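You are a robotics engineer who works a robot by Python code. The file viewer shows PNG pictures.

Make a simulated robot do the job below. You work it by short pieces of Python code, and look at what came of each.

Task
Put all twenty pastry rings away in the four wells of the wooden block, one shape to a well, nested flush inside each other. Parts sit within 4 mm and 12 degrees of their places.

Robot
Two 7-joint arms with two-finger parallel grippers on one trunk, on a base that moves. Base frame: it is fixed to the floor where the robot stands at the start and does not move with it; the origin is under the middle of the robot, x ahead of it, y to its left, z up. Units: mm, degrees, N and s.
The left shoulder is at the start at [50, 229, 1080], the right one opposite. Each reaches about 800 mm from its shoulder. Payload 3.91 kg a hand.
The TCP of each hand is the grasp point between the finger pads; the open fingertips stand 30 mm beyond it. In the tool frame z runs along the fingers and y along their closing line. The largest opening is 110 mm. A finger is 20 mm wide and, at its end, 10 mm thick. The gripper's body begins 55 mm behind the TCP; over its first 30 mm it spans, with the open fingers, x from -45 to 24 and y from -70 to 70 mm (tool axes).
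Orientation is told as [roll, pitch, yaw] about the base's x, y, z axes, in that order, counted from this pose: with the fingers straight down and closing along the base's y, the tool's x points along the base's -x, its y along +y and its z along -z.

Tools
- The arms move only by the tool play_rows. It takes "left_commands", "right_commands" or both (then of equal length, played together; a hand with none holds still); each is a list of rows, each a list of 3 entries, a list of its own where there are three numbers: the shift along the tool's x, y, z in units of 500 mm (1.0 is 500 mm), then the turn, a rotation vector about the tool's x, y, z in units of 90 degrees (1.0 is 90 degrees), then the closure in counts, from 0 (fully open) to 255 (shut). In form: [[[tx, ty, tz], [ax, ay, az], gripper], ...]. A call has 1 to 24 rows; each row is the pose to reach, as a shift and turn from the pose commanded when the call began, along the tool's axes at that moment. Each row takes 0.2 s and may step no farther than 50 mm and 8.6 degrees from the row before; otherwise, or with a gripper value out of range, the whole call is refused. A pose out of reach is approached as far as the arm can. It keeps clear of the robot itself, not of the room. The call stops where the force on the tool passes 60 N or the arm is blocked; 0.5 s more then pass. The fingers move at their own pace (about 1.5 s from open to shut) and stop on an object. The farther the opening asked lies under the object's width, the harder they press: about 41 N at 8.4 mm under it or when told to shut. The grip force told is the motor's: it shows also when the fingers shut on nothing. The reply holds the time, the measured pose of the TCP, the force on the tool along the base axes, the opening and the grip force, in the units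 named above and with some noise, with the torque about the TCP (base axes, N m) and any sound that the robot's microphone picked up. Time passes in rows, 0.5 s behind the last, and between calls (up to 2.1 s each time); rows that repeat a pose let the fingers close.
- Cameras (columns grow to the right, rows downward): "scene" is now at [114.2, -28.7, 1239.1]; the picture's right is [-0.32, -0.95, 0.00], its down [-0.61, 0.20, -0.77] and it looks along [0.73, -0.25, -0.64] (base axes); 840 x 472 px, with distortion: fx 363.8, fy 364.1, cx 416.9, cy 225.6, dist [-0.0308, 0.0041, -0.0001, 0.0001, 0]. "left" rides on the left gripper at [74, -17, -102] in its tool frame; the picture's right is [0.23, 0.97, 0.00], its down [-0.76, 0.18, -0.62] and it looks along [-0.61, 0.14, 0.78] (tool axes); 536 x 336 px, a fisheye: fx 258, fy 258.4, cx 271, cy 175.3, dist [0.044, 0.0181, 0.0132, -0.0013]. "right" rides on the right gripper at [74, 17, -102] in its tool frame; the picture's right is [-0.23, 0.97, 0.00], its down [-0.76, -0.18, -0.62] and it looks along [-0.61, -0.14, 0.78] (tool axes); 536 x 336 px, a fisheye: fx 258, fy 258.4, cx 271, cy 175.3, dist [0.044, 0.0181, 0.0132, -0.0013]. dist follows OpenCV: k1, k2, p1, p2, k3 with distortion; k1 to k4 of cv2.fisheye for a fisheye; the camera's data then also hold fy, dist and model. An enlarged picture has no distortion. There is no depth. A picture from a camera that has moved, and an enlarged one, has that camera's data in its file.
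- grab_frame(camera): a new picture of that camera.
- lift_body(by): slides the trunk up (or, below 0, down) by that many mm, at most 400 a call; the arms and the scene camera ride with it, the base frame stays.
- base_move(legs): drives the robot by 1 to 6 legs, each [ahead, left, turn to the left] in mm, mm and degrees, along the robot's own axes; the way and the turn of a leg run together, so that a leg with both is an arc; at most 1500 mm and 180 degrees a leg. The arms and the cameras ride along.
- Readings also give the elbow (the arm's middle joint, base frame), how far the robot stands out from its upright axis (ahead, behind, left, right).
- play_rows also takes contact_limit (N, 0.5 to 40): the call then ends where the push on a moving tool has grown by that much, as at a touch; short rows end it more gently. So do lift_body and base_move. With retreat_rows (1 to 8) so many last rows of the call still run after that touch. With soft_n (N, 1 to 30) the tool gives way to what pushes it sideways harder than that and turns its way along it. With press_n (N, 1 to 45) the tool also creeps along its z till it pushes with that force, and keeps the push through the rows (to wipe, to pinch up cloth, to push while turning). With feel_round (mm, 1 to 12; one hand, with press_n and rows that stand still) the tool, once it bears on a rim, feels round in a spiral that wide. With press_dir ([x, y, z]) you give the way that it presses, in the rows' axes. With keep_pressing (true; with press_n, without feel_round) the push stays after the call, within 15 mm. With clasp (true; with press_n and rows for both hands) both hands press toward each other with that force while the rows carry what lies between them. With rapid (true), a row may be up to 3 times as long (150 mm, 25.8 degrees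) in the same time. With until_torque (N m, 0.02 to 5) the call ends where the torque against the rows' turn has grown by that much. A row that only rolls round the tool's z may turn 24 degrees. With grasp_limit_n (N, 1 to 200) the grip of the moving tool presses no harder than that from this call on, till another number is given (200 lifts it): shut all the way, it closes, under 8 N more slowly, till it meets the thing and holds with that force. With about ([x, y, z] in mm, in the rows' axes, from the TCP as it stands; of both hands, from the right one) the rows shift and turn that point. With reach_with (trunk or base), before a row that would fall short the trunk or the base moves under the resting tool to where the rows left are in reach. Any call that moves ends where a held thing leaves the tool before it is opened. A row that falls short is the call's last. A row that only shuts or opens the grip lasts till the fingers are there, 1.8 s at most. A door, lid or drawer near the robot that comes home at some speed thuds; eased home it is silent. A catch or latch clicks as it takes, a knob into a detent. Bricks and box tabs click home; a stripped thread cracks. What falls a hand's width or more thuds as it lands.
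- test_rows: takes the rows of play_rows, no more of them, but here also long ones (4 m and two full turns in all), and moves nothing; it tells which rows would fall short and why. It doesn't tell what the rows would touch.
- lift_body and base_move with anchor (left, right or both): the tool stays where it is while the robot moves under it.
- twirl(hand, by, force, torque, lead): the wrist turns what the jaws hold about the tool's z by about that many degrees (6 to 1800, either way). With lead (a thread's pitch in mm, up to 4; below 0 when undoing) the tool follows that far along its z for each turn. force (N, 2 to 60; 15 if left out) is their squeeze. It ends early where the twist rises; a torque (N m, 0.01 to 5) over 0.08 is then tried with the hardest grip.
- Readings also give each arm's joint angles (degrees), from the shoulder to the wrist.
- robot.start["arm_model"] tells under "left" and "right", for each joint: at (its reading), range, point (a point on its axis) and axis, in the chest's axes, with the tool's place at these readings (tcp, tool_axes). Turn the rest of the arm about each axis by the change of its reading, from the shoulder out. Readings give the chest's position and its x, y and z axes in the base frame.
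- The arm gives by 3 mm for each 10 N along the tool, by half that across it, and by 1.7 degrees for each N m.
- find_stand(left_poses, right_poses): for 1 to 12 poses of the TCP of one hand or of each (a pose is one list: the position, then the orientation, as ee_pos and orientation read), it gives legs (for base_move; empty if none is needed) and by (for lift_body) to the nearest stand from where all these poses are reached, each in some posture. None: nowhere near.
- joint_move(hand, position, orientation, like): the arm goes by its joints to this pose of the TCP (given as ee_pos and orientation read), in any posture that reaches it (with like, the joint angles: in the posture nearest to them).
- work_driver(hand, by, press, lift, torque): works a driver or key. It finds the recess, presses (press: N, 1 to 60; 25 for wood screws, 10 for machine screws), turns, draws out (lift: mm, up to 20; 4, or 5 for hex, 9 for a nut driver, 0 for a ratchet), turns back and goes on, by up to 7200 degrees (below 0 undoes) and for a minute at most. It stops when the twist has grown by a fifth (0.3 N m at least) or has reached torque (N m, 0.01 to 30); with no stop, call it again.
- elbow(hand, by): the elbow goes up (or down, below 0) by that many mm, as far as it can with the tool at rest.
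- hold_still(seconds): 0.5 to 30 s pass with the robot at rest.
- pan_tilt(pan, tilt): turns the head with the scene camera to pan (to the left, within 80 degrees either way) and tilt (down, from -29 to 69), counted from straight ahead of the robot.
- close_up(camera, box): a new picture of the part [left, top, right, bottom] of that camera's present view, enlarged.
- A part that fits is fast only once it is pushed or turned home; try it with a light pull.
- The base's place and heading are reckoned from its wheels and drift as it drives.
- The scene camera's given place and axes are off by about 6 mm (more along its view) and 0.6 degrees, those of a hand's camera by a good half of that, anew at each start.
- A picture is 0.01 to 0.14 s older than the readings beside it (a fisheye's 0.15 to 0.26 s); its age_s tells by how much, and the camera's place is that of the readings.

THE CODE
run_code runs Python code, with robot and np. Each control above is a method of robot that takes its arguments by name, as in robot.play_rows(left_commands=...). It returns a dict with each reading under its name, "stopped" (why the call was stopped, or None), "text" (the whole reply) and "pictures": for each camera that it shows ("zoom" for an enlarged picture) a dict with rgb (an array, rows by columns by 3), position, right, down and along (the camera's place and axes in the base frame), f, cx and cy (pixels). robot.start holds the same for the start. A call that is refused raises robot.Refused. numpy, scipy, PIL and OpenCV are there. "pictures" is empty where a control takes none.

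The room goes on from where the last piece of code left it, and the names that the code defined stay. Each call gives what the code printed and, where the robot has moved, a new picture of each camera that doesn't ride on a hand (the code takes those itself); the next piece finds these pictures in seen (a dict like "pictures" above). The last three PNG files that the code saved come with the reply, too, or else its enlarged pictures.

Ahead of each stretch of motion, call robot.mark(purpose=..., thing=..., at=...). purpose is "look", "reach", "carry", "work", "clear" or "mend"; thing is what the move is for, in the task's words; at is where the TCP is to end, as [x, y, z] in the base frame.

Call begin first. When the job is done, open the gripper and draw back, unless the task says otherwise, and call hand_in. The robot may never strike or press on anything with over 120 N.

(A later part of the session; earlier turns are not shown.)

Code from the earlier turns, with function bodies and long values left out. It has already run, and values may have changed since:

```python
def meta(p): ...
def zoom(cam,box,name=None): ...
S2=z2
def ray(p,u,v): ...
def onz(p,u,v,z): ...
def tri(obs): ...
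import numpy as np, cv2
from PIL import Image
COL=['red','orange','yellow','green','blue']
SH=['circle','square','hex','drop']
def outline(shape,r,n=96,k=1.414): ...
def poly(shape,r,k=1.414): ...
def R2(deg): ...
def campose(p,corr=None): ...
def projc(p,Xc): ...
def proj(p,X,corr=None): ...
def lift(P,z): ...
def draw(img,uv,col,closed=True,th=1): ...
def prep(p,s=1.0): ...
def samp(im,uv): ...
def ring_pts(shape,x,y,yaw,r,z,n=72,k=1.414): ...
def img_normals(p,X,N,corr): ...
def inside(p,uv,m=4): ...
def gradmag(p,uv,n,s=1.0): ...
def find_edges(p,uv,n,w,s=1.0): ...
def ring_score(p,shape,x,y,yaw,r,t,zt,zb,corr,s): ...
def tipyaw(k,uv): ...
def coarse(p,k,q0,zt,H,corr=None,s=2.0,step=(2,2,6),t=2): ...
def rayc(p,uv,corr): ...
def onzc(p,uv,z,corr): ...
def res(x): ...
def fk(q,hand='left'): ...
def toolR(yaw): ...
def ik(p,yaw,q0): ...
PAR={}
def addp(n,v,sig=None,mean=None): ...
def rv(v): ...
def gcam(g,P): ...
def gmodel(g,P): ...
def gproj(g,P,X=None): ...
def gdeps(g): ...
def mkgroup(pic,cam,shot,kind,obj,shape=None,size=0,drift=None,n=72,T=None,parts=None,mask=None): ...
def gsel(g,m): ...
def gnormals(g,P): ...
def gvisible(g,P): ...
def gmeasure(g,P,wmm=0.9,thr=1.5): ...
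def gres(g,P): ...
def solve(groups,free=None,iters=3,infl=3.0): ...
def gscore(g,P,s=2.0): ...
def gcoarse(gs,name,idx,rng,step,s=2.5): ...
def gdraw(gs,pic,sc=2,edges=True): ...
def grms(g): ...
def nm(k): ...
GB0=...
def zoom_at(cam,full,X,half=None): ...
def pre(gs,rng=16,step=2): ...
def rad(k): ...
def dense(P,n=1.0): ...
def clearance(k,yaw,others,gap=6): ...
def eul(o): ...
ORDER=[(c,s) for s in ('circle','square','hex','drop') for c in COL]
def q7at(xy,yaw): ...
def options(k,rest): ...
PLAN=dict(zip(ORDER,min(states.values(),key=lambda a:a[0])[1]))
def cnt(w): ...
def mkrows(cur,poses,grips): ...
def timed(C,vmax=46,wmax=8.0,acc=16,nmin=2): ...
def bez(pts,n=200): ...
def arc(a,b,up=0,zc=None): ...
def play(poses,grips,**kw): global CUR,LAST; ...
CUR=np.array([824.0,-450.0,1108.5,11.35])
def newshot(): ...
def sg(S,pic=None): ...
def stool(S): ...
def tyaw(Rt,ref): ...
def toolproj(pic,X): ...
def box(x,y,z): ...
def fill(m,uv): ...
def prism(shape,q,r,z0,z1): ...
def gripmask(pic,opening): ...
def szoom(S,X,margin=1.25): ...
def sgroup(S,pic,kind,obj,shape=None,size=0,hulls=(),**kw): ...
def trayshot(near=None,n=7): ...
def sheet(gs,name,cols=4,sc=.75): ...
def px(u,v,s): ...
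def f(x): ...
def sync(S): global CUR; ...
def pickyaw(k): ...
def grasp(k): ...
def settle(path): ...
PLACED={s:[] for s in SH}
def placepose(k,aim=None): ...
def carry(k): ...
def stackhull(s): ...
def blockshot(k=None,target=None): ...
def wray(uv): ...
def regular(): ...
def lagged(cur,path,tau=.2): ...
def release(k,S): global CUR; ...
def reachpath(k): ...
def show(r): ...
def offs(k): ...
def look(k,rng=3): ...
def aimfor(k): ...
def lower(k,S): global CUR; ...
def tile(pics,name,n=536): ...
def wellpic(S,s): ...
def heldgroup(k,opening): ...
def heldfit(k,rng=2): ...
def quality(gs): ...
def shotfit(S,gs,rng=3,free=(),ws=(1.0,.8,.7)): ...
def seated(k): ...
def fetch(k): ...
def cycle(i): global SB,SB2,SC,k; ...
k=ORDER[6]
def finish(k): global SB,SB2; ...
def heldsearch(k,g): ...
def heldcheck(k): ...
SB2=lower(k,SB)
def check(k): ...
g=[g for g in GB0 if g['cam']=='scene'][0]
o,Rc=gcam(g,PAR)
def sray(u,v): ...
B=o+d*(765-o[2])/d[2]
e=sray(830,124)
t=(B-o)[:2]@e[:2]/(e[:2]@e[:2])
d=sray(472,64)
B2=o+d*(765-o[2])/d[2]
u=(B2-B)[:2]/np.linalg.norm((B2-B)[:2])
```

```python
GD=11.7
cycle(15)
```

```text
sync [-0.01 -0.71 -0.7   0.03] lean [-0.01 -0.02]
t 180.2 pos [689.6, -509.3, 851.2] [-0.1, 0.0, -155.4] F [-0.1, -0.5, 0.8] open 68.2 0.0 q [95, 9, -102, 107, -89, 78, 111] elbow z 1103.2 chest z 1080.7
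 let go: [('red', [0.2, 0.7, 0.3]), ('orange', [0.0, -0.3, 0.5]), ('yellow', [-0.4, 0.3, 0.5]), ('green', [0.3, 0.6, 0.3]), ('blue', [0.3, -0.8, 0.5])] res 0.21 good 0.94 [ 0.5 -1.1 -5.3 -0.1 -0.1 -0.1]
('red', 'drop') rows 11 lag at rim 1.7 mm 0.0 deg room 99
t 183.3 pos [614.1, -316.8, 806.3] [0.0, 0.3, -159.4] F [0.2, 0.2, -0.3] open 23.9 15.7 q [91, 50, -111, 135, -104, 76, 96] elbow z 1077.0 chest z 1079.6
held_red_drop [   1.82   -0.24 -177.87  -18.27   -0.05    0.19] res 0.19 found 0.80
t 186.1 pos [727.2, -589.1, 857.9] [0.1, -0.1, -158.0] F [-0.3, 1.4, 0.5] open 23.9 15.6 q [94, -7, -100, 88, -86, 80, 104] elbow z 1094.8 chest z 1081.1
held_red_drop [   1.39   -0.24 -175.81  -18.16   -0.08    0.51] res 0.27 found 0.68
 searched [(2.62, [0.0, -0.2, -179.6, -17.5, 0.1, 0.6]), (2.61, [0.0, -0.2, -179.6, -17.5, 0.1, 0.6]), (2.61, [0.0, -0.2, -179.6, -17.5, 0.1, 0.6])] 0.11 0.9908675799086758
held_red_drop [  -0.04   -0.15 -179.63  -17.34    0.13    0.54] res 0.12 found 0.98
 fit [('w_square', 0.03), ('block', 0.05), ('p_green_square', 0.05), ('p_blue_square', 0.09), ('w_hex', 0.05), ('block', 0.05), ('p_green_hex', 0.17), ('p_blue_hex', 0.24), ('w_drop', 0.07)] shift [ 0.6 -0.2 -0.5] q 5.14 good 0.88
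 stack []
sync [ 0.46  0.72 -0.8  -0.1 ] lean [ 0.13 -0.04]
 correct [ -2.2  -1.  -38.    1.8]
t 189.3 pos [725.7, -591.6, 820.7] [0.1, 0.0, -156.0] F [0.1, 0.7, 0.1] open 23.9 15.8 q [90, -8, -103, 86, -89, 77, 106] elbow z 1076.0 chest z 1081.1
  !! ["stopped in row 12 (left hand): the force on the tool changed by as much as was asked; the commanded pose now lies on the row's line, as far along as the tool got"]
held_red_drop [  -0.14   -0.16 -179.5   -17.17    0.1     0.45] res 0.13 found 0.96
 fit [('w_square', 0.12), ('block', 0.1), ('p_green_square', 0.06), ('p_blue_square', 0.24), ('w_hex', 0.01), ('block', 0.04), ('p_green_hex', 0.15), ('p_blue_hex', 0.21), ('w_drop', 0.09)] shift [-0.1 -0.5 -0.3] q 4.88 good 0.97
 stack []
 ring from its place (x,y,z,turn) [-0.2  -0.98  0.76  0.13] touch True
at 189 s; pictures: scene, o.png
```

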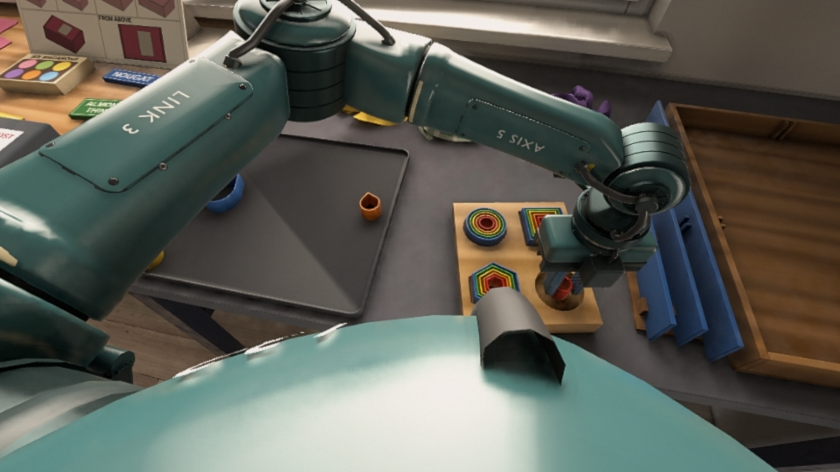

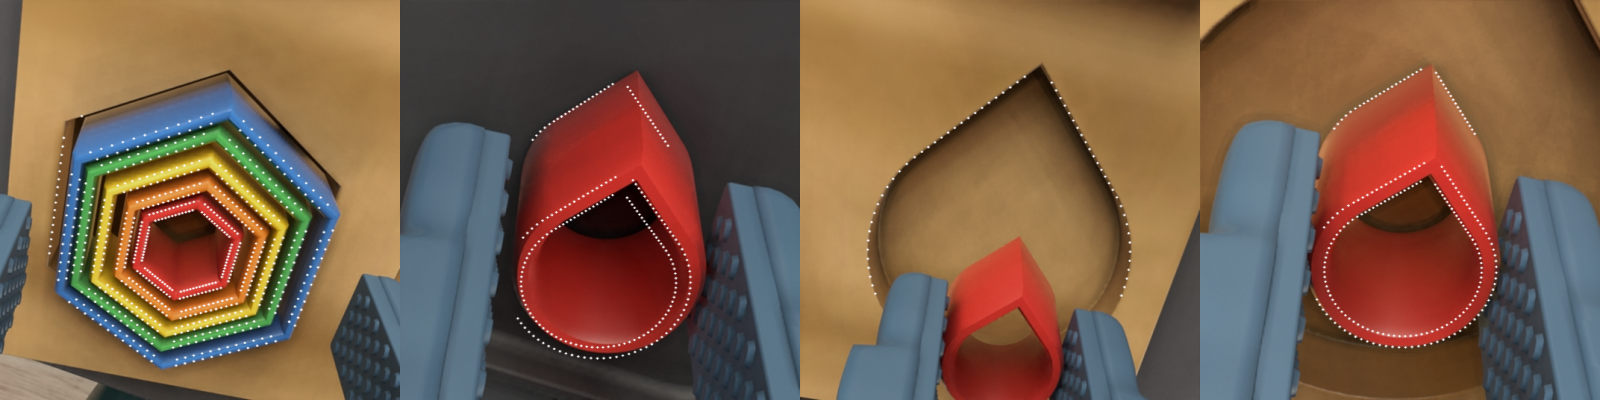

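```python
cycle(16)
```

```text
sync [-0.1  -0.99 -0.27  0.01] lean [ 0.2  -0.08]
t 190.7 pos [724.6, -590.5, 846.8] [0.1, 0.0, -156.0] F [-0.5, -0.1, -0.4] open 33.0 0.1 q [93, -7, -100, 87, -87, 79, 106] elbow z 1091.7 chest z 1081.1
 let go: [('red', [-0.5, -1.4, -0.2])] res 0.23 good 1.00 [-0.1  0.6 -4.1 -0.  -0.1  0. ]
('orange', 'drop') rows 13 lag at rim 1.9 mm 0.1 deg room 99
t 194.1 pos [755.2, -286.8, 807.5] [-0.1, -0.2, -144.6] F [0.5, -0.1, -0.1] open 33.4 17.5 q [90, 41, -106, 104, -94, 75, 87] elbow z 1075.7 chest z 1082.9
held_orange_drop [   0.47   -0.17 -179.14  -17.31    0.12    0.75] res 0.12 found 1.00
t 196.8 pos [726.3, -589.4, 858.6] [0.0, 0.2, -156.3] F [0.0, -0.3, -0.2] open 33.4 17.4 q [94, -7, -100, 88, -86, 80, 106] elbow z 1098.4 chest z 1082.7
held_orange_drop [   0.48   -0.17 -180.04  -17.51   -0.1     0.32] res 0.17 found 0.97
 fit [('w_square', 0.14), ('block', 0.17), ('p_green_square', 0.07), ('p_blue_square', 0.29), ('w_hex', 0.0), ('block', 0.04), ('p_green_hex', 0.09), ('p_blue_hex', 0.18), ('w_drop', 0.07)] shift [ 0.4 -0.   0.8] q 5.18 good 0.99
 stack [('red', [-0.5, -1.4, -0.2])]
sync [0.33 1.35 1.27 0.04] lean [0.2  0.08]
 correct [ -0.2  -1.4 -38.9   0.8]
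t 199.4 pos [726.3, -591.5, 821.5] [0.1, 0.1, -155.9] F [-0.6, 0.5, 0.8] open 33.4 17.7 q [90, -8, -103, 86, -89, 77, 107] elbow z 1077.8 chest z 1082.7
  !! ["stopped in row 10 (left hand): the force on the tool changed by as much as was asked; the commanded pose now lies on the row's line, as far along as the tool got"]
held_orange_drop [   0.28   -0.18 -180.61  -17.23   -0.09    0.15] res 0.13 found 0.99
 fit [('w_square', 0.01), ('block', 0.06), ('p_green_square', 0.11), ('p_blue_square', 0.25), ('w_hex', 0.04), ('block', 0.04), ('p_green_hex', 0.13), ('p_blue_hex', 0.24), ('w_drop', 0.08), ('block', 0.03)] shift [-0.3 -0.5 -0.7] q 4.83 good 0.87
 stack [('red', [-0.5, -1.4, -0.2])]
 ring from its place (x,y,z,turn) [-0.87 -1.2   0.85 -0.95] touch True
at 199 s; pictures: scene, o.png
```

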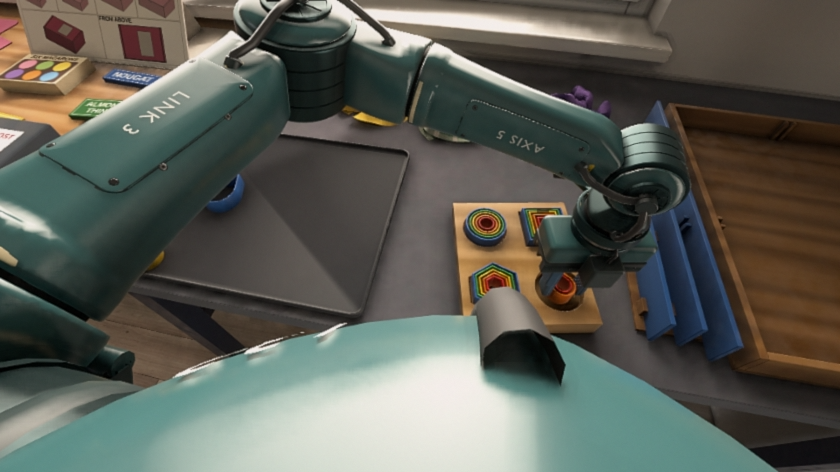

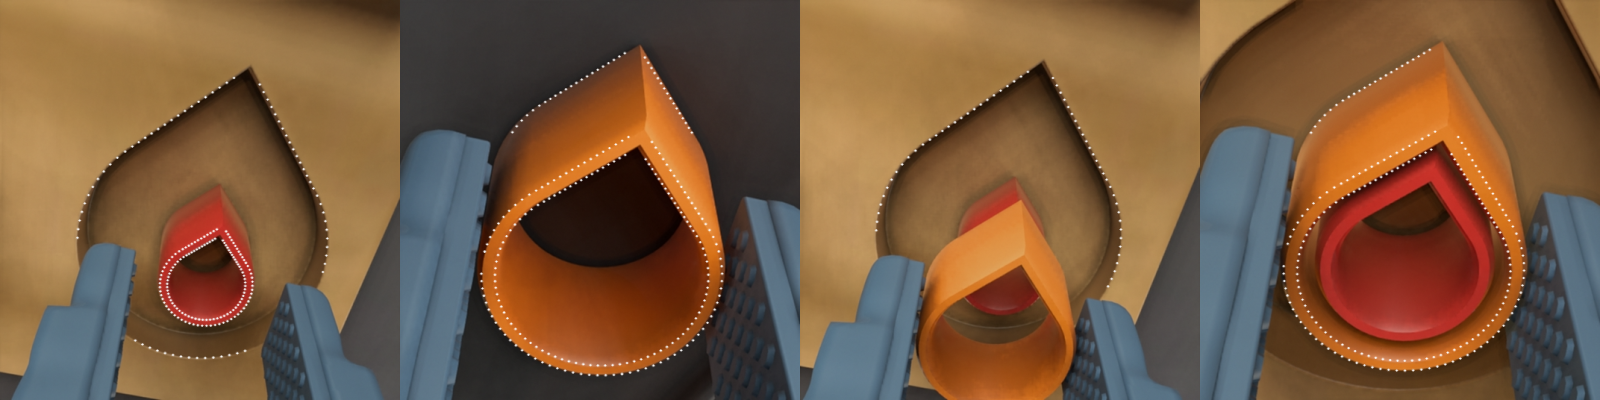

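```python
def aimfor(k):
    w=PAR['w_'+k[1]].copy()
    if PLACED[k[1]]: w+=0.4*offs(PLACED[k[1]][-1])*[1,1,.5]
    return w+[.3,.55,0]
cycle(17)
```

```text
sync [-0.78 -0.65 -0.91 -0.32] lean [0.17 0.03]
t 200.9 pos [724.4, -590.7, 847.5] [0.1, 0.1, -155.9] F [-0.5, 0.4, -0.1] open 42.4 0.0 q [93, -7, -100, 88, -87, 79, 107] elbow z 1093.3 chest z 1082.7
 let go: [('red', [-0.5, -1.0, 0.7]), ('orange', [-1.0, -1.3, -0.9])] res 0.24 good 0.98 [-0.4 -0.3 -1.7 -0.1 -0.1  0. ]
('yellow', 'drop') rows 19 lag at rim 2.2 mm 0.3 deg room 24
t 205.7 pos [538.7, -21.6, 805.8] [-0.1, -0.3, -72.3] F [0.2, -0.6, 0.4] open 42.5 20.3 q [99, 103, -115, 118, -99, 77, 113] elbow z 1065.7 chest z 1082.8
held_yellow_drop [   1.06   -0.18 -180.01  -17.72   -0.04    0.59] res 0.11 found 1.00
 neighbours 1 good 0.85 tool-goal [-2.3  0.5 -0.3] rim z in hand -18.01 +- 0.40
held_yellow_drop [   1.13   -0.16 -180.08  -17.82   -0.04    0.49] res 0.11 found 1.00
t 209.8 pos [726.5, -589.5, 858.8] [0.1, 0.3, -155.1] F [0.9, 0.3, -0.4] open 42.5 19.9 q [94, -7, -100, 88, -86, 80, 107] elbow z 1097.9 chest z 1082.7
held_yellow_drop [   0.92   -0.13 -180.59  -17.75   -0.12    0.28] res 0.16 found 0.98
 fit [('w_square', 0.09), ('block', 0.21), ('p_green_square', 0.31), ('p_blue_square', 0.23), ('w_hex', 0.05), ('block', 0.02), ('p_green_hex', 0.07), ('p_blue_hex', 0.18), ('w_drop', 0.06)] shift [-0.5  0.6  0.8] q 4.98 good 0.94
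 stack [('red', [-0.5, -1.0, 0.7]), ('orange', [-1.0, -1.3, -0.9])]
sync [-0.97  1.27  1.19  0.27] lean [0.32 0.09]
 correct [  0.3  -0.8 -39.1   0.2]
t 212.4 pos [727.4, -590.6, 821.4] [0.1, 0.2, -155.1] F [-0.1, -0.2, 0.7] open 42.5 20.7 q [90, -8, -103, 86, -89, 77, 107] elbow z 1076.2 chest z 1082.6
  !! ["stopped in row 10 (left hand): the force on the tool changed by as much as was asked; the commanded pose now lies on the row's line, as far along as the tool got"]
held_yellow_drop [   0.75   -0.14 -180.86  -17.81   -0.08    0.23] res 0.11 found 0.99
 fit [('w_square', 0.03), ('block', 0.05), ('p_green_square', 0.26), ('p_blue_square', 0.24), ('w_hex', 0.05), ('block', 0.07), ('p_green_hex', 0.11), ('p_blue_hex', 0.21), ('w_drop', 0.09), ('block', 0.05)] shift [ 0.3 -0.6 -0.8] q 4.84 good 0.86
 stack [('red', [-0.5, -1.0, 0.7]), ('orange', [-1.0, -1.3, -0.9])]
 ring from its place (x,y,z,turn) [ 0.98 -0.11  0.44 -0.4 ] touch True
at 212 s; pictures: scene, o.png
```

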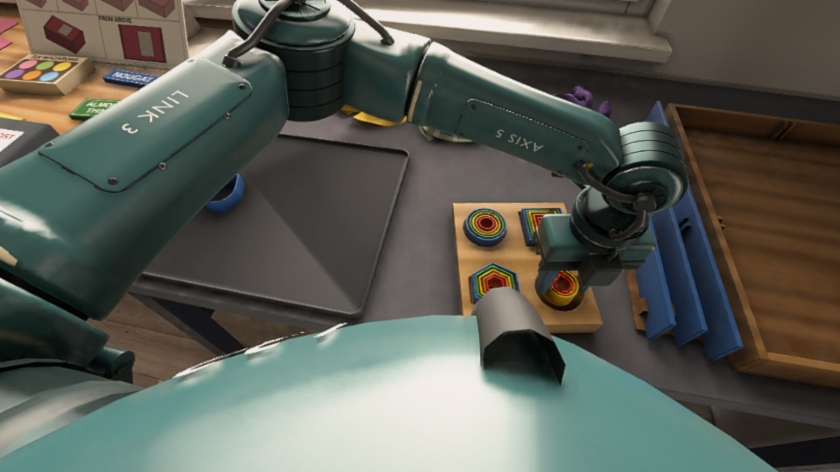

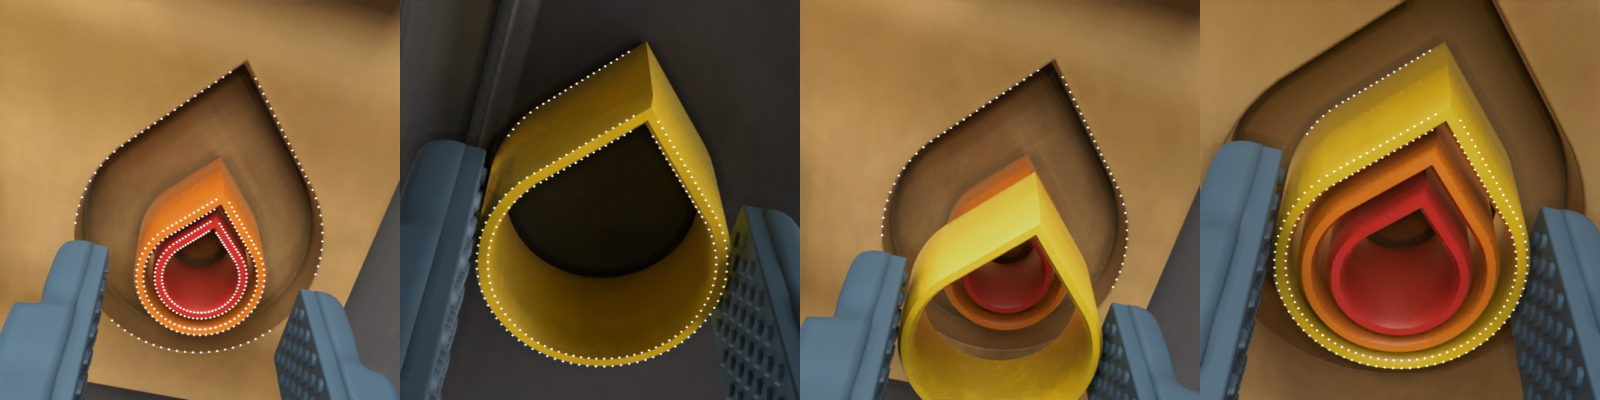

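```python
def aimfor(k):
    w=PAR['w_'+k[1]].copy()
    if PLACED[k[1]]: w+=0.5*offs(PLACED[k[1]][-1])*[1,1,.5]
    return w+[0,.3,0]
cycle(18)
```

```text
sync [ 1.01 -0.17 -0.64  0.05] lean [0.39 0.03]
t 213.9 pos [727.8, -590.8, 847.8] [0.1, 0.2, -155.0] F [0.7, 0.1, -0.6] open 50.4 0.1 q [93, -7, -100, 87, -87, 79, 107] elbow z 1092.5 chest z 1082.7
 let go: [('red', [-0.6, -1.0, 0.5]), ('orange', [-0.8, -1.4, -2.3]), ('yellow', [1.0, -0.1, -0.1])] res 0.32 good 0.96 [-0.3 -0.4 -1.1 -0.1 -0.   0. ]
('green', 'drop') rows 20 lag at rim 2.2 mm 0.3 deg room 72
t 218.8 pos [597.4, 40.5, 807.2] [0.0, 0.1, 112.0] F [-0.2, -0.4, -0.7] open 52.1 21.7 q [87, 91, -103, 98, -92, 74, -72] elbow z 1075.3 chest z 1084.6
held_green_drop [  -0.     -0.2  -179.66  -17.99   -0.02    0.5 ] res 0.12 found 1.00
t 223.1 pos [726.3, -592.7, 858.6] [0.2, 0.2, -156.1] F [0.4, 0.5, -0.8] open 52.1 21.7 q [89, -6, -96, 88, -90, 84, 107] elbow z 1078.1 chest z 1084.4
held_green_drop [  -0.52   -0.16 -180.32  -17.64   -0.07    0.26] res 0.12 found 0.92
 searched [(3.21, [-0.6, -0.2, -180.3, -17.6, -0.1, 0.3]), (3.21, [-0.6, -0.2, -180.3, -17.6, -0.1, 0.3]), (3.21, [-0.5, -0.2, -180.3, -17.6, -0.1, 0.3])] 0.12 0.9198113207547169
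held_green_drop [  -0.53   -0.17 -180.28  -17.68   -0.08    0.27] res 0.13 found 0.92
 fit [('w_square', 0.01), ('block', 0.17), ('p_green_square', 0.23), ('p_blue_square', 0.24), ('w_hex', 0.04), ('block', 0.09), ('p_green_hex', 0.07), ('p_blue_hex', 0.19), ('w_drop', 0.13)] shift [-0.1  0.1  1.3] q 4.86 good 0.83
 stack [('red', [-0.6, -1.0, 0.5]), ('orange', [-0.8, -1.4, -2.3]), ('yellow', [1.0, -0.1, -0.1])]
sync [-0.2  -0.53  1.31 -0.02] lean [ 0.16 -0.04]
 correct [  0.2   0.4 -39.5   0.6]
t 225.7 pos [725.2, -590.7, 820.8] [0.3, 0.1, -155.5] F [0.4, -0.4, -0.2] open 52.1 21.5 q [86, -6, -99, 87, -94, 81, 107] elbow z 1057.5 chest z 1084.3
  !! ["stopped in row 10 (left hand): the force on the tool changed by as much as was asked; the commanded pose now lies on the row's line, as far along as the tool got"]
held_green_drop [  -0.36   -0.16 -180.24  -17.99   -0.14    0.07] res 0.1 found 0.97
 fit [('w_square', 0.16), ('block', 0.07), ('p_green_square', 0.11), ('p_blue_square', 0.22), ('w_hex', 0.03), ('block', 0.05), ('p_green_hex', 0.16), ('p_blue_hex', 0.2), ('w_drop', 0.12), ('block', 0.05)] shift [0.5 0.3 0.1] q 5.08 good 0.96
 stack [('red', [-0.6, -1.0, 0.5]), ('orange', [-0.8, -1.4, -2.3]), ('yellow', [1.0, -0.1, -0.1])]
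 ring from its place (x,y,z,turn) [ 0.21  0.92  0.74 -0.2 ] touch True
at 226 s; pictures: scene, o.png
```

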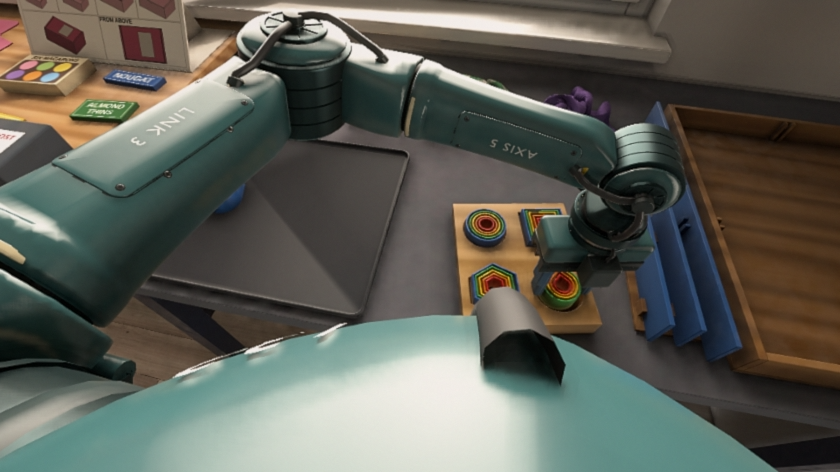

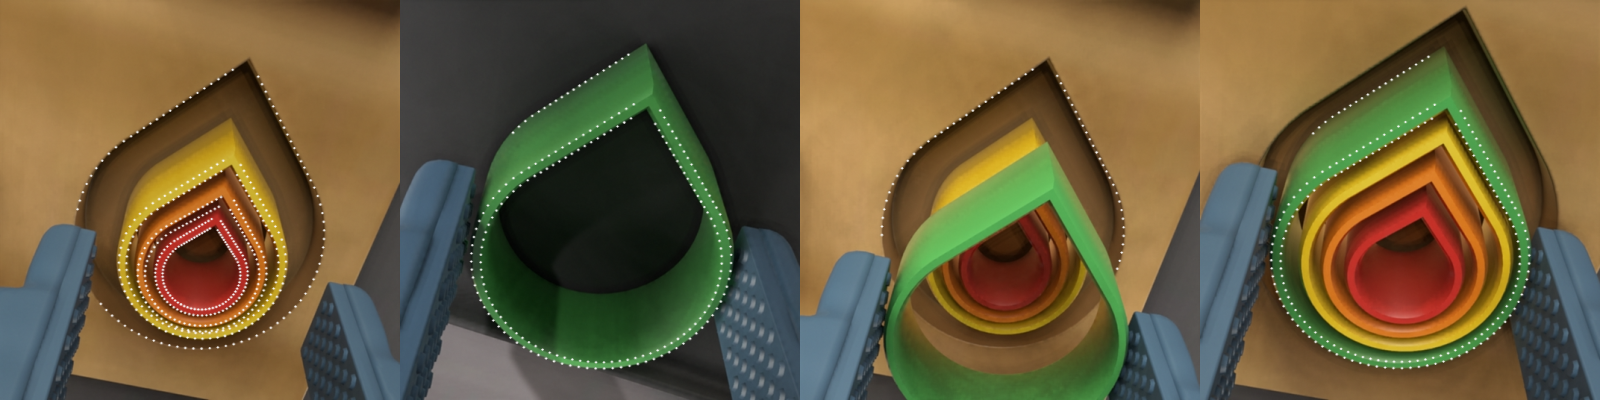

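```python
def aimfor(k):
    w=PAR['w_'+k[1]].copy()
    if PLACED[k[1]]: w+=0.45*offs(PLACED[k[1]][-1])*[1,1,.5]
    return w
src=open('lib12.py').read().replace("abs(r['left_opening']-w)<2.5","abs(r['left_opening']-w)<3.6"); open('lib12.py','w').write(src); exec(src)
GD=11.2; SQZ=1.5
cycle(19)
```

```text
sync [-0.05  0.81  0.44 -0.21] lean [ 0.3  -0.14]
t 227.1 pos [724.4, -589.8, 847.2] [0.2, 0.2, -155.0] F [-0.5, -0.4, -0.4] open 59.9 0.0 q [88, -6, -97, 88, -92, 83, 108] elbow z 1070.9 chest z 1084.4
 let go: [('red', [-0.6, -1.0, 0.6]), ('orange', [-0.8, -1.6, -1.5]), ('yellow', [0.9, -0.1, -0.1]), ('green', [0.3, 0.7, -0.2])] res 0.25 good 0.88 [ 0.4 -0.6 -4.8 -0.  -0.1 -0. ]
('blue', 'drop') rows 18 lag at rim 2.1 mm 0.1 deg room 99
t 231.8 pos [678.5, -46.5, 807.8] [0.1, 0.2, 166.3] F [-0.7, -0.2, 0.8] open 61.3 15.9 q [82, 76, -97, 100, -94, 76, 0] elbow z 1069.5 chest z 1086.2
held_blue_drop [  -2.08   -0.16 -179.39  -18.51   -0.02    0.66] res 0.14 found 0.97
t 235.9 pos [724.9, -589.7, 858.0] [0.2, 0.1, -156.1] F [0.7, 0.1, 0.3] open 61.2 16.8 q [89, -6, -96, 88, -91, 84, 107] elbow z 1078.1 chest z 1084.4
held_blue_drop [  -2.58   -0.23 -179.75  -17.19   -0.23    0.32] res 0.19 found 0.74
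 searched [(3.52, [-3.0, -0.2, -179.7, -19.8, -0.0, -1.7]), (3.51, [-3.0, -0.2, -179.7, -19.8, -0.0, -1.7]), (3.51, [-3.0, -0.2, -179.8, -19.8, -0.0, -1.7])] 0.13 0.9241706161137441
held_blue_drop [  -3.     -0.18 -179.7   -19.7    -0.03   -1.77] res 0.12 found 0.93
 fit [('w_square', 0.09), ('block', 0.08), ('p_green_square', 0.15), ('p_blue_square', 0.26), ('w_hex', 0.05), ('block', 0.06), ('p_green_hex', 0.13), ('p_blue_hex', 0.23), ('w_drop', 0.22)] shift [-0.2 -0.5 -0.5] q 4.86 good 0.86
 stack [('red', [-0.6, -1.0, 0.6]), ('orange', [-0.8, -1.6, -1.5]), ('yellow', [0.9, -0.1, -0.1]), ('green', [0.3, 0.7, -0.2])]
sync [ 0.17  1.14 -0.85  0.14] lean [ 0.15 -0.28]
 correct [ -0.   -0.5 -35.8   0.2]
t 238.7 pos [723.5, -592.7, 824.5] [0.2, 0.0, -155.6] F [-0.3, -0.1, 0.3] open 61.2 16.9 q [86, -7, -99, 87, -94, 81, 107] elbow z 1061.1 chest z 1084.4
  !! ["stopped in row 11 (left hand): the force on the tool changed by as much as was asked; the commanded pose now lies on the row's line, as far along as the tool got"]
held_blue_drop [  -2.7    -0.17 -179.59  -20.04   -0.03   -0.31] res 0.1 found 0.95
 searched [(3.95, [-2.7, -0.2, -179.6, -20.0, -0.0, -0.3]), (3.95, [-2.7, -0.2, -179.6, -20.0, -0.0, -0.3]), (3.95, [-2.7, -0.2, -179.6, -20.0, -0.0, -0.3])] 0.11 0.95260663507109
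held_blue_drop [  -2.69   -0.17 -179.57  -20.09   -0.     -0.28] res 0.1 found 0.94
 fit [('w_square', 0.12), ('block', 0.07), ('p_green_square', 0.03), ('p_blue_square', 0.23), ('w_hex', 0.07), ('block', 0.05), ('p_green_hex', 0.11), ('p_blue_hex', 0.18), ('w_drop', 0.24), ('block', 0.05)] shift [ 0.1 -0.3 -0.3] q 4.80 good 0.93
 stack [('red', [-0.6, -1.0, 0.6]), ('orange', [-0.8, -1.6, -1.5]), ('yellow', [0.9, -0.1, -0.1]), ('green', [0.3, 0.7, -0.2])]
 ring from its place (x,y,z,turn) [ 0.62 -0.51  1.36  0.41] touch True
at 239 s; pictures: scene, o.png
```

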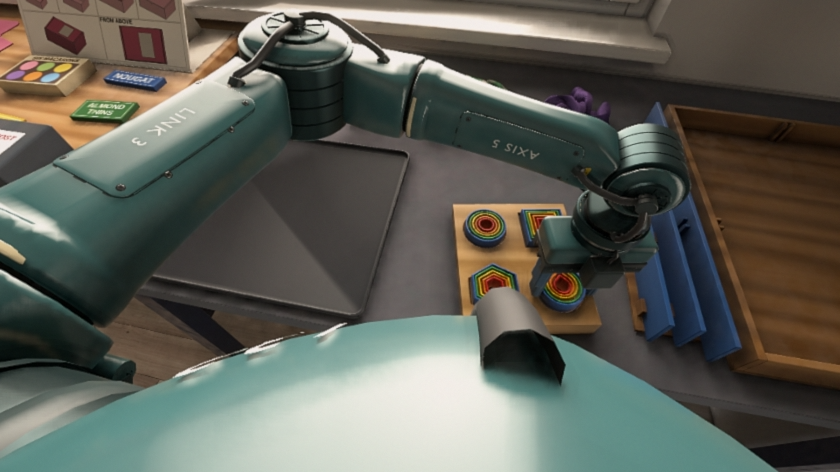

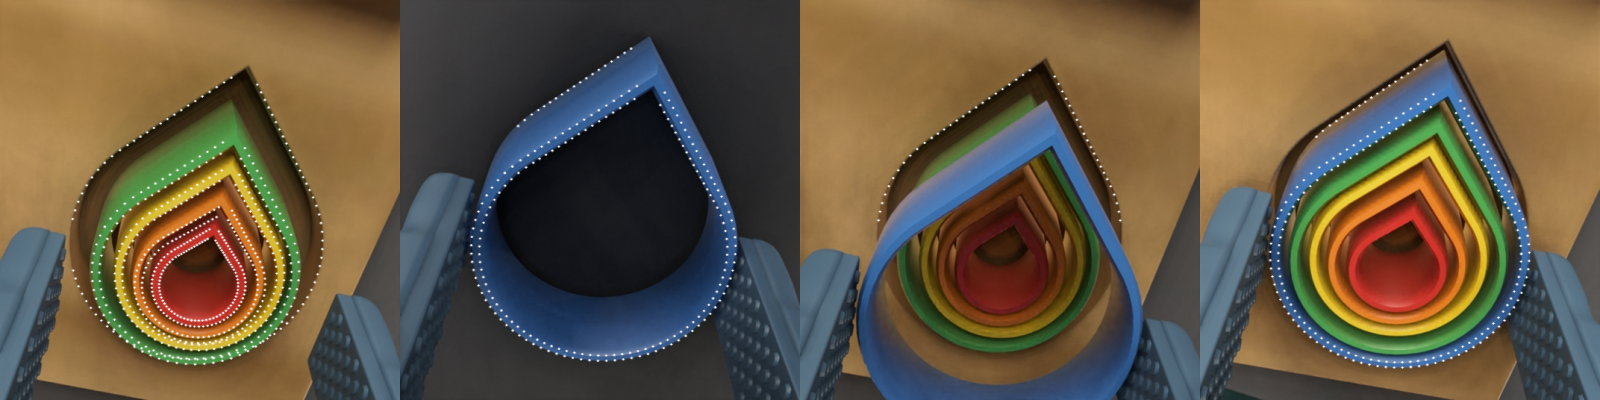

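```python
release(k,SB2); SC=check(k)
for s_ in SH: print(s_,[(j[0],offs(j).round(1).tolist()) for j in PLACED[s_]])
g=[g for g in SC['groups'] if g['obj']=='p_blue_drop'][0]
tile([g['pic']['rgb'],gdraw([h for h in SC['groups'] if h['pic'] is g['pic']],g['pic'],2)],'o.png',800)
```

```text
sync [ 0.22 -0.93 -0.55  0.31] lean [ 0.29 -0.21]
t 240.3 pos [723.7, -593.4, 849.9] [0.2, 0.0, -155.6] F [-0.3, 0.1, 0.8] open 68.1 0.1 q [88, -6, -96, 88, -92, 84, 107] elbow z 1074.8 chest z 1084.4
 let go: [('red', [-0.5, -1.1, 0.2]), ('orange', [-0.7, -1.7, -1.5]), ('yellow', [1.0, -0.1, -0.1]), ('green', [0.2, 0.7, -0.9]), ('blue', [0.4, -0.8, 0.2])] res 0.25 good 0.86 [-0.5 -0.8  0.3 -0.  -0.  -0.1]
circle [('red', [0.5, -0.3, -0.0]), ('orange', [0.3, -0.7, -0.0]), ('yellow', [0.0, -0.1, 0.0]), ('green', [0.1, -0.4, -0.0]), ('blue', [-0.3, 0.1, -0.0])]
square [('red', [-1.0, -1.1, -0.6]), ('orange', [-0.1, -0.2, -0.1]), ('yellow', [0.5, 1.1, 0.0]), ('green', [-1.8, -0.4, 0.2]), ('blue', [-0.7, -0.5, -0.0])]
hex [('red', [0.2, 0.7, 0.3]), ('orange', [0.0, -0.3, 0.5]), ('yellow', [-0.4, 0.3, 0.5]), ('green', [-0.0, 0.6, 0.2]), ('blue', [0.3, -0.8, 0.4])]
drop [('red', [-0.5, -1.1, 0.2]), ('orange', [-0.7, -1.7, -1.5]), ('yellow', [1.0, -0.1, -0.1]), ('green', [0.2, 0.7, -0.9]), ('blue', [0.4, -0.8, 0.2])]
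at 240 s; pictures: scene, o.png
```

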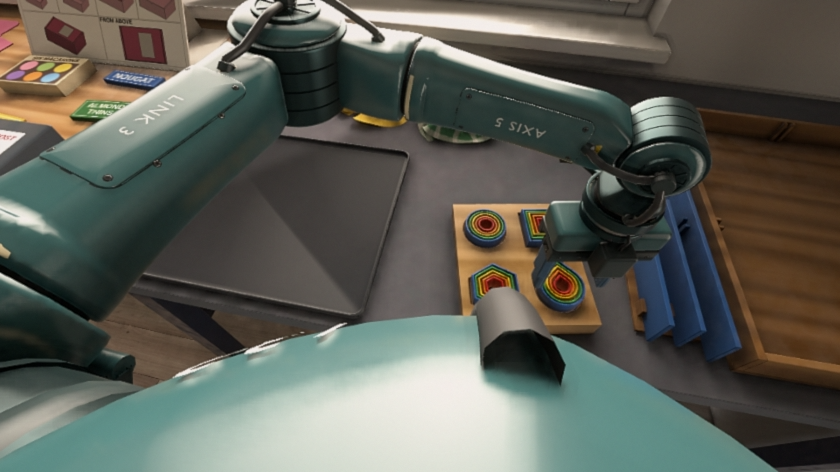

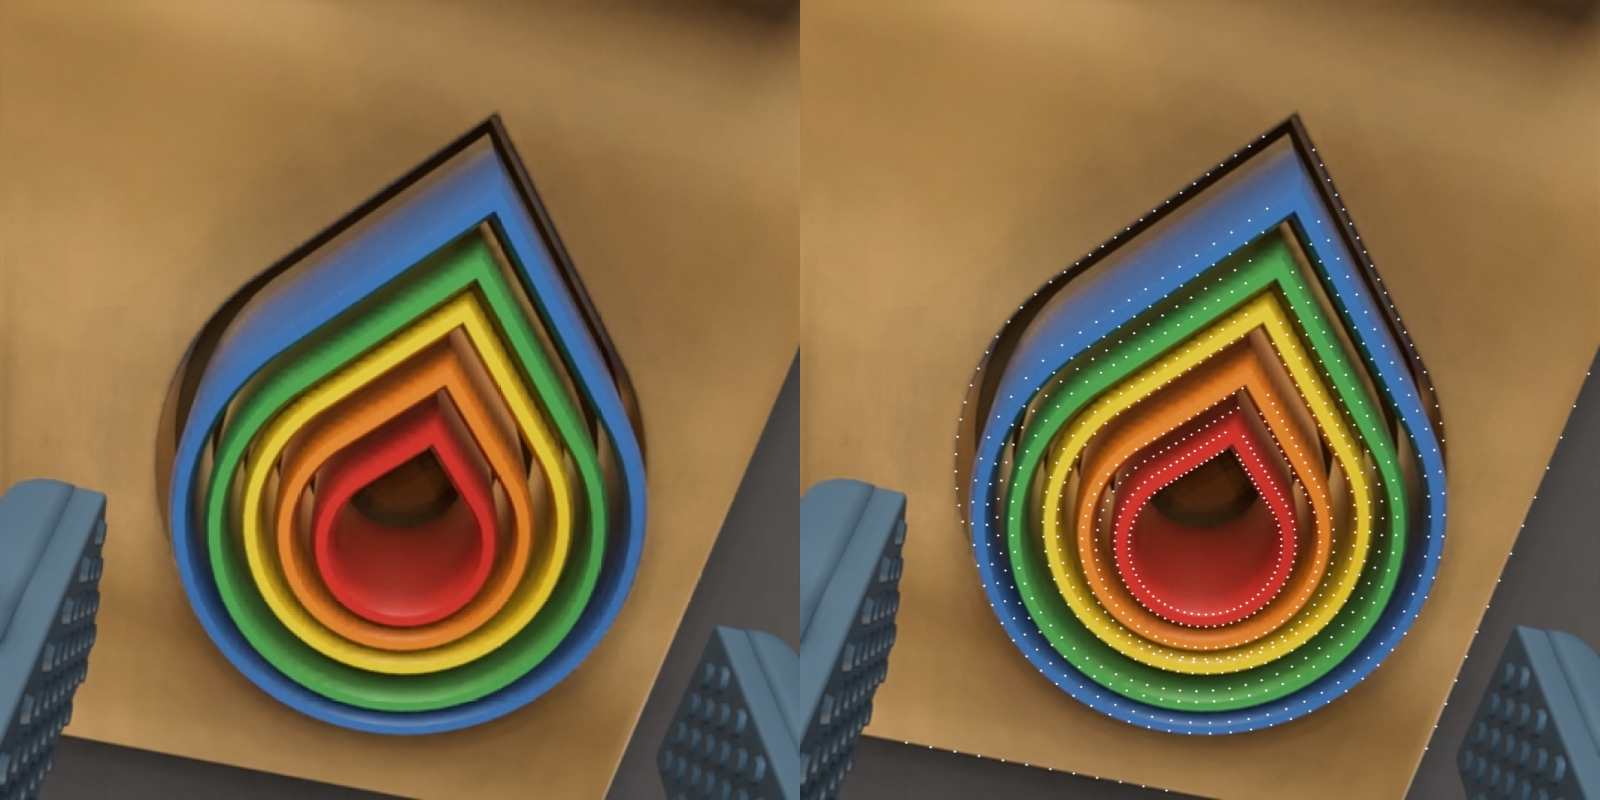

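```python
goal=np.array([700,-220,960,150.])
robot.mark(purpose='clear',thing='wooden block with the pastry rings',at=[700,-220,960])
path=settle(timed(bez([CUR,CUR+[0,0,90,0],goal+[10,-130,0,18],goal]),acc=12))
t=robot.test_rows(left_commands=mkrows(CUR,path,[0]*len(path)))['text']; assert t.startswith('every row'),t
r=play(path,[cnt(69)]+[0]*(len(path)-1))
P2=robot.grab_frame(camera='scene')['pictures']['scene']
ZF=zoom('scene',[435,190,625,340],'o.png')
addp('s2',np.zeros(6),[2,2,3,.15,.15,.15]); gs=[]; D=PAR['dims']
for s_ in ('circle','square','drop'):
    z=zoom_at('scene',P2,[*PAR['w_'+s_][:2],800])
    for j in PLACED[s_]: gs.append(mkgroup(z,'scene','s2','placed','p_'+nm(j),s_,COL.index(j[0])))
gcoarse(gs,'s2',[0,1,2],4,1,1.5)
for w in(.8,.6):
    for g in gs: gmeasure(g,PAR,w)
    solve(gs,free=['s2'],iters=2)
print(PAR['s2'].round(2),[(g['obj'][2:],grms(g)) for g in gs])
Image.fromarray(gdraw(gs,ZF,2)).save('o2.png')
```

```text
t 243.4 pos [700.0, -219.4, 961.5] [-0.3, 0.0, 149.9] F [0.8, -0.5, 0.8] open 109.8 0.1 q [94, 59, -82, 115, -83, 99, 16] elbow z 1102.0 chest z 1084.4
[ 0.09 -0.35  1.07  0.13  0.08 -0.09] [('red_circle', 0.08), ('orange_circle', 0.33), ('yellow_circle', 0.08), ('green_circle', 0.07), ('blue_circle', 0.11), ('red_square', 0.21), ('orange_square', 0.1), ('yellow_square', 0.09), ('green_square', 0.09), ('blue_square', 0.1), ('red_drop', 0.12), ('orange_drop', 0.24), ('yellow_drop', 0.08), ('green_drop', 0.19), ('blue_drop', 0.12)]
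at 243 s; pictures: scene, o.png, o2.png
```

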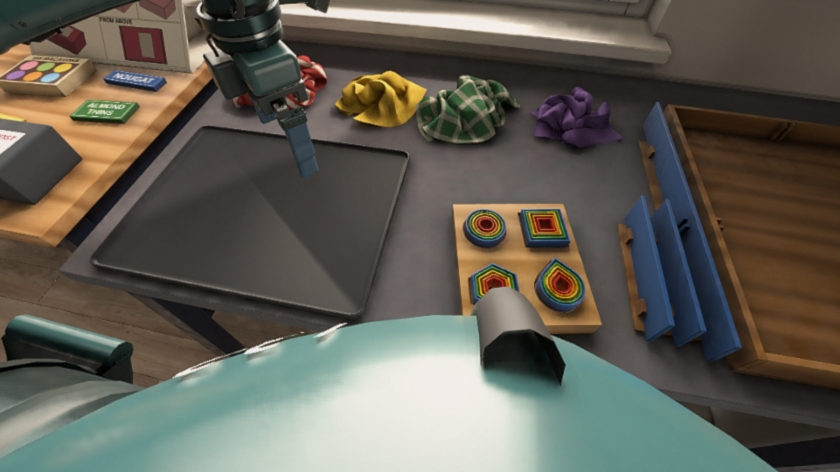

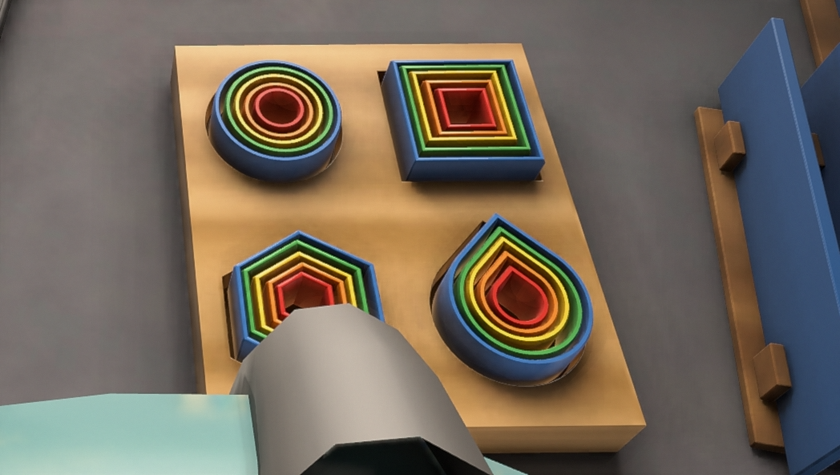

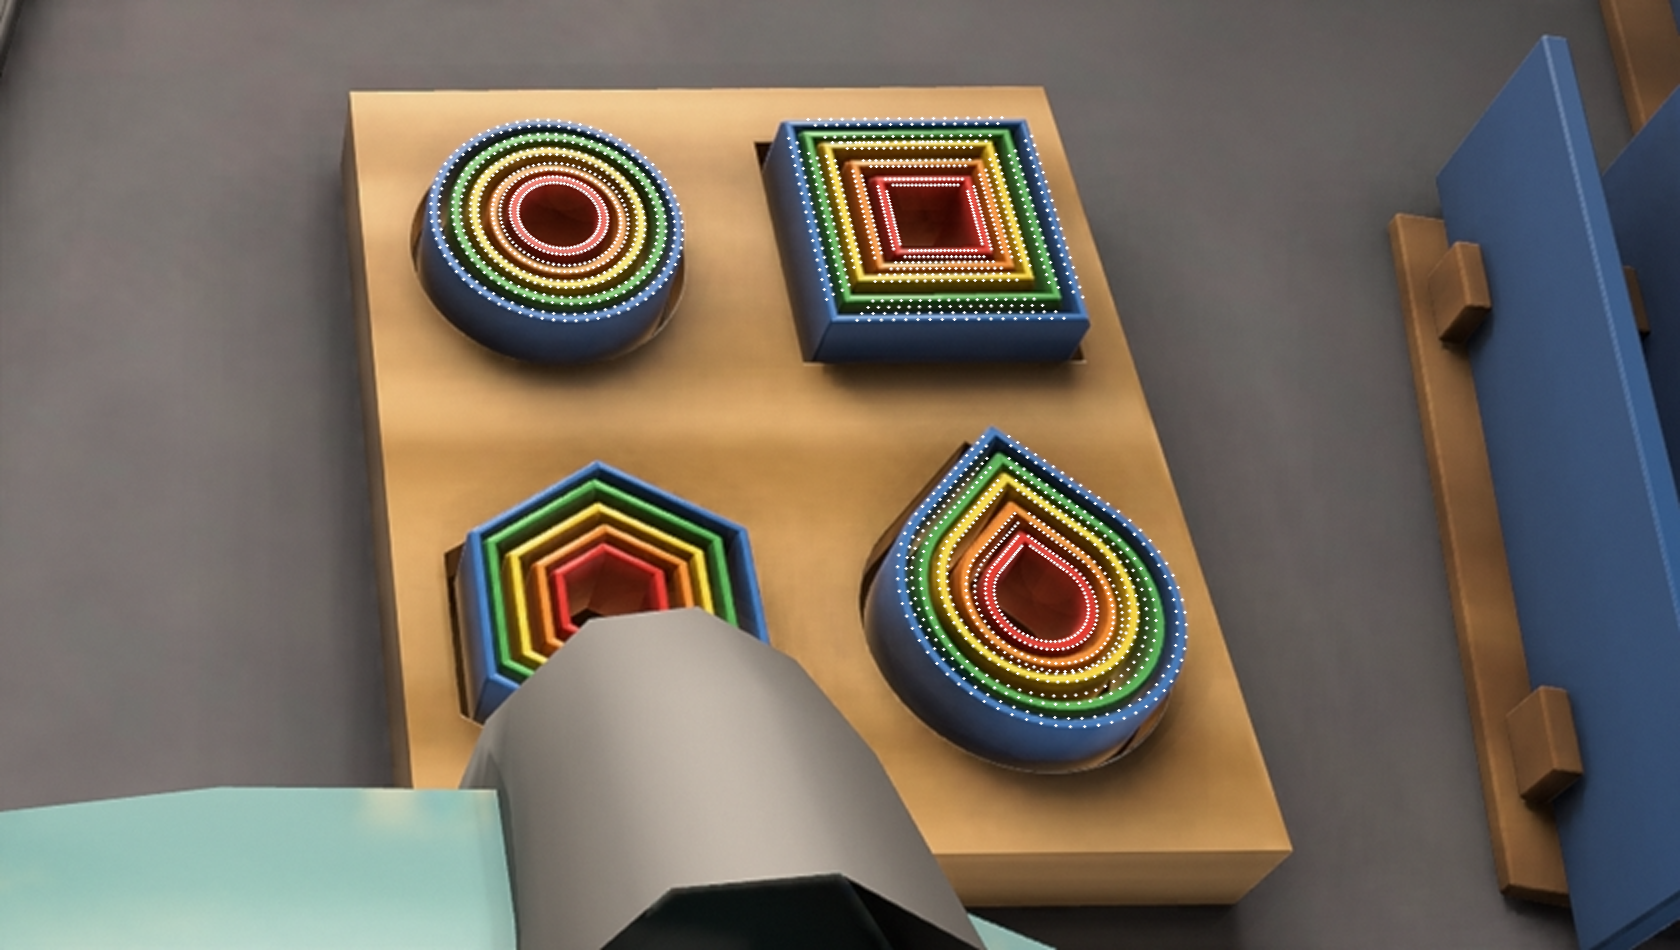

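Request:
hand_in()

```text
Handed in.
```

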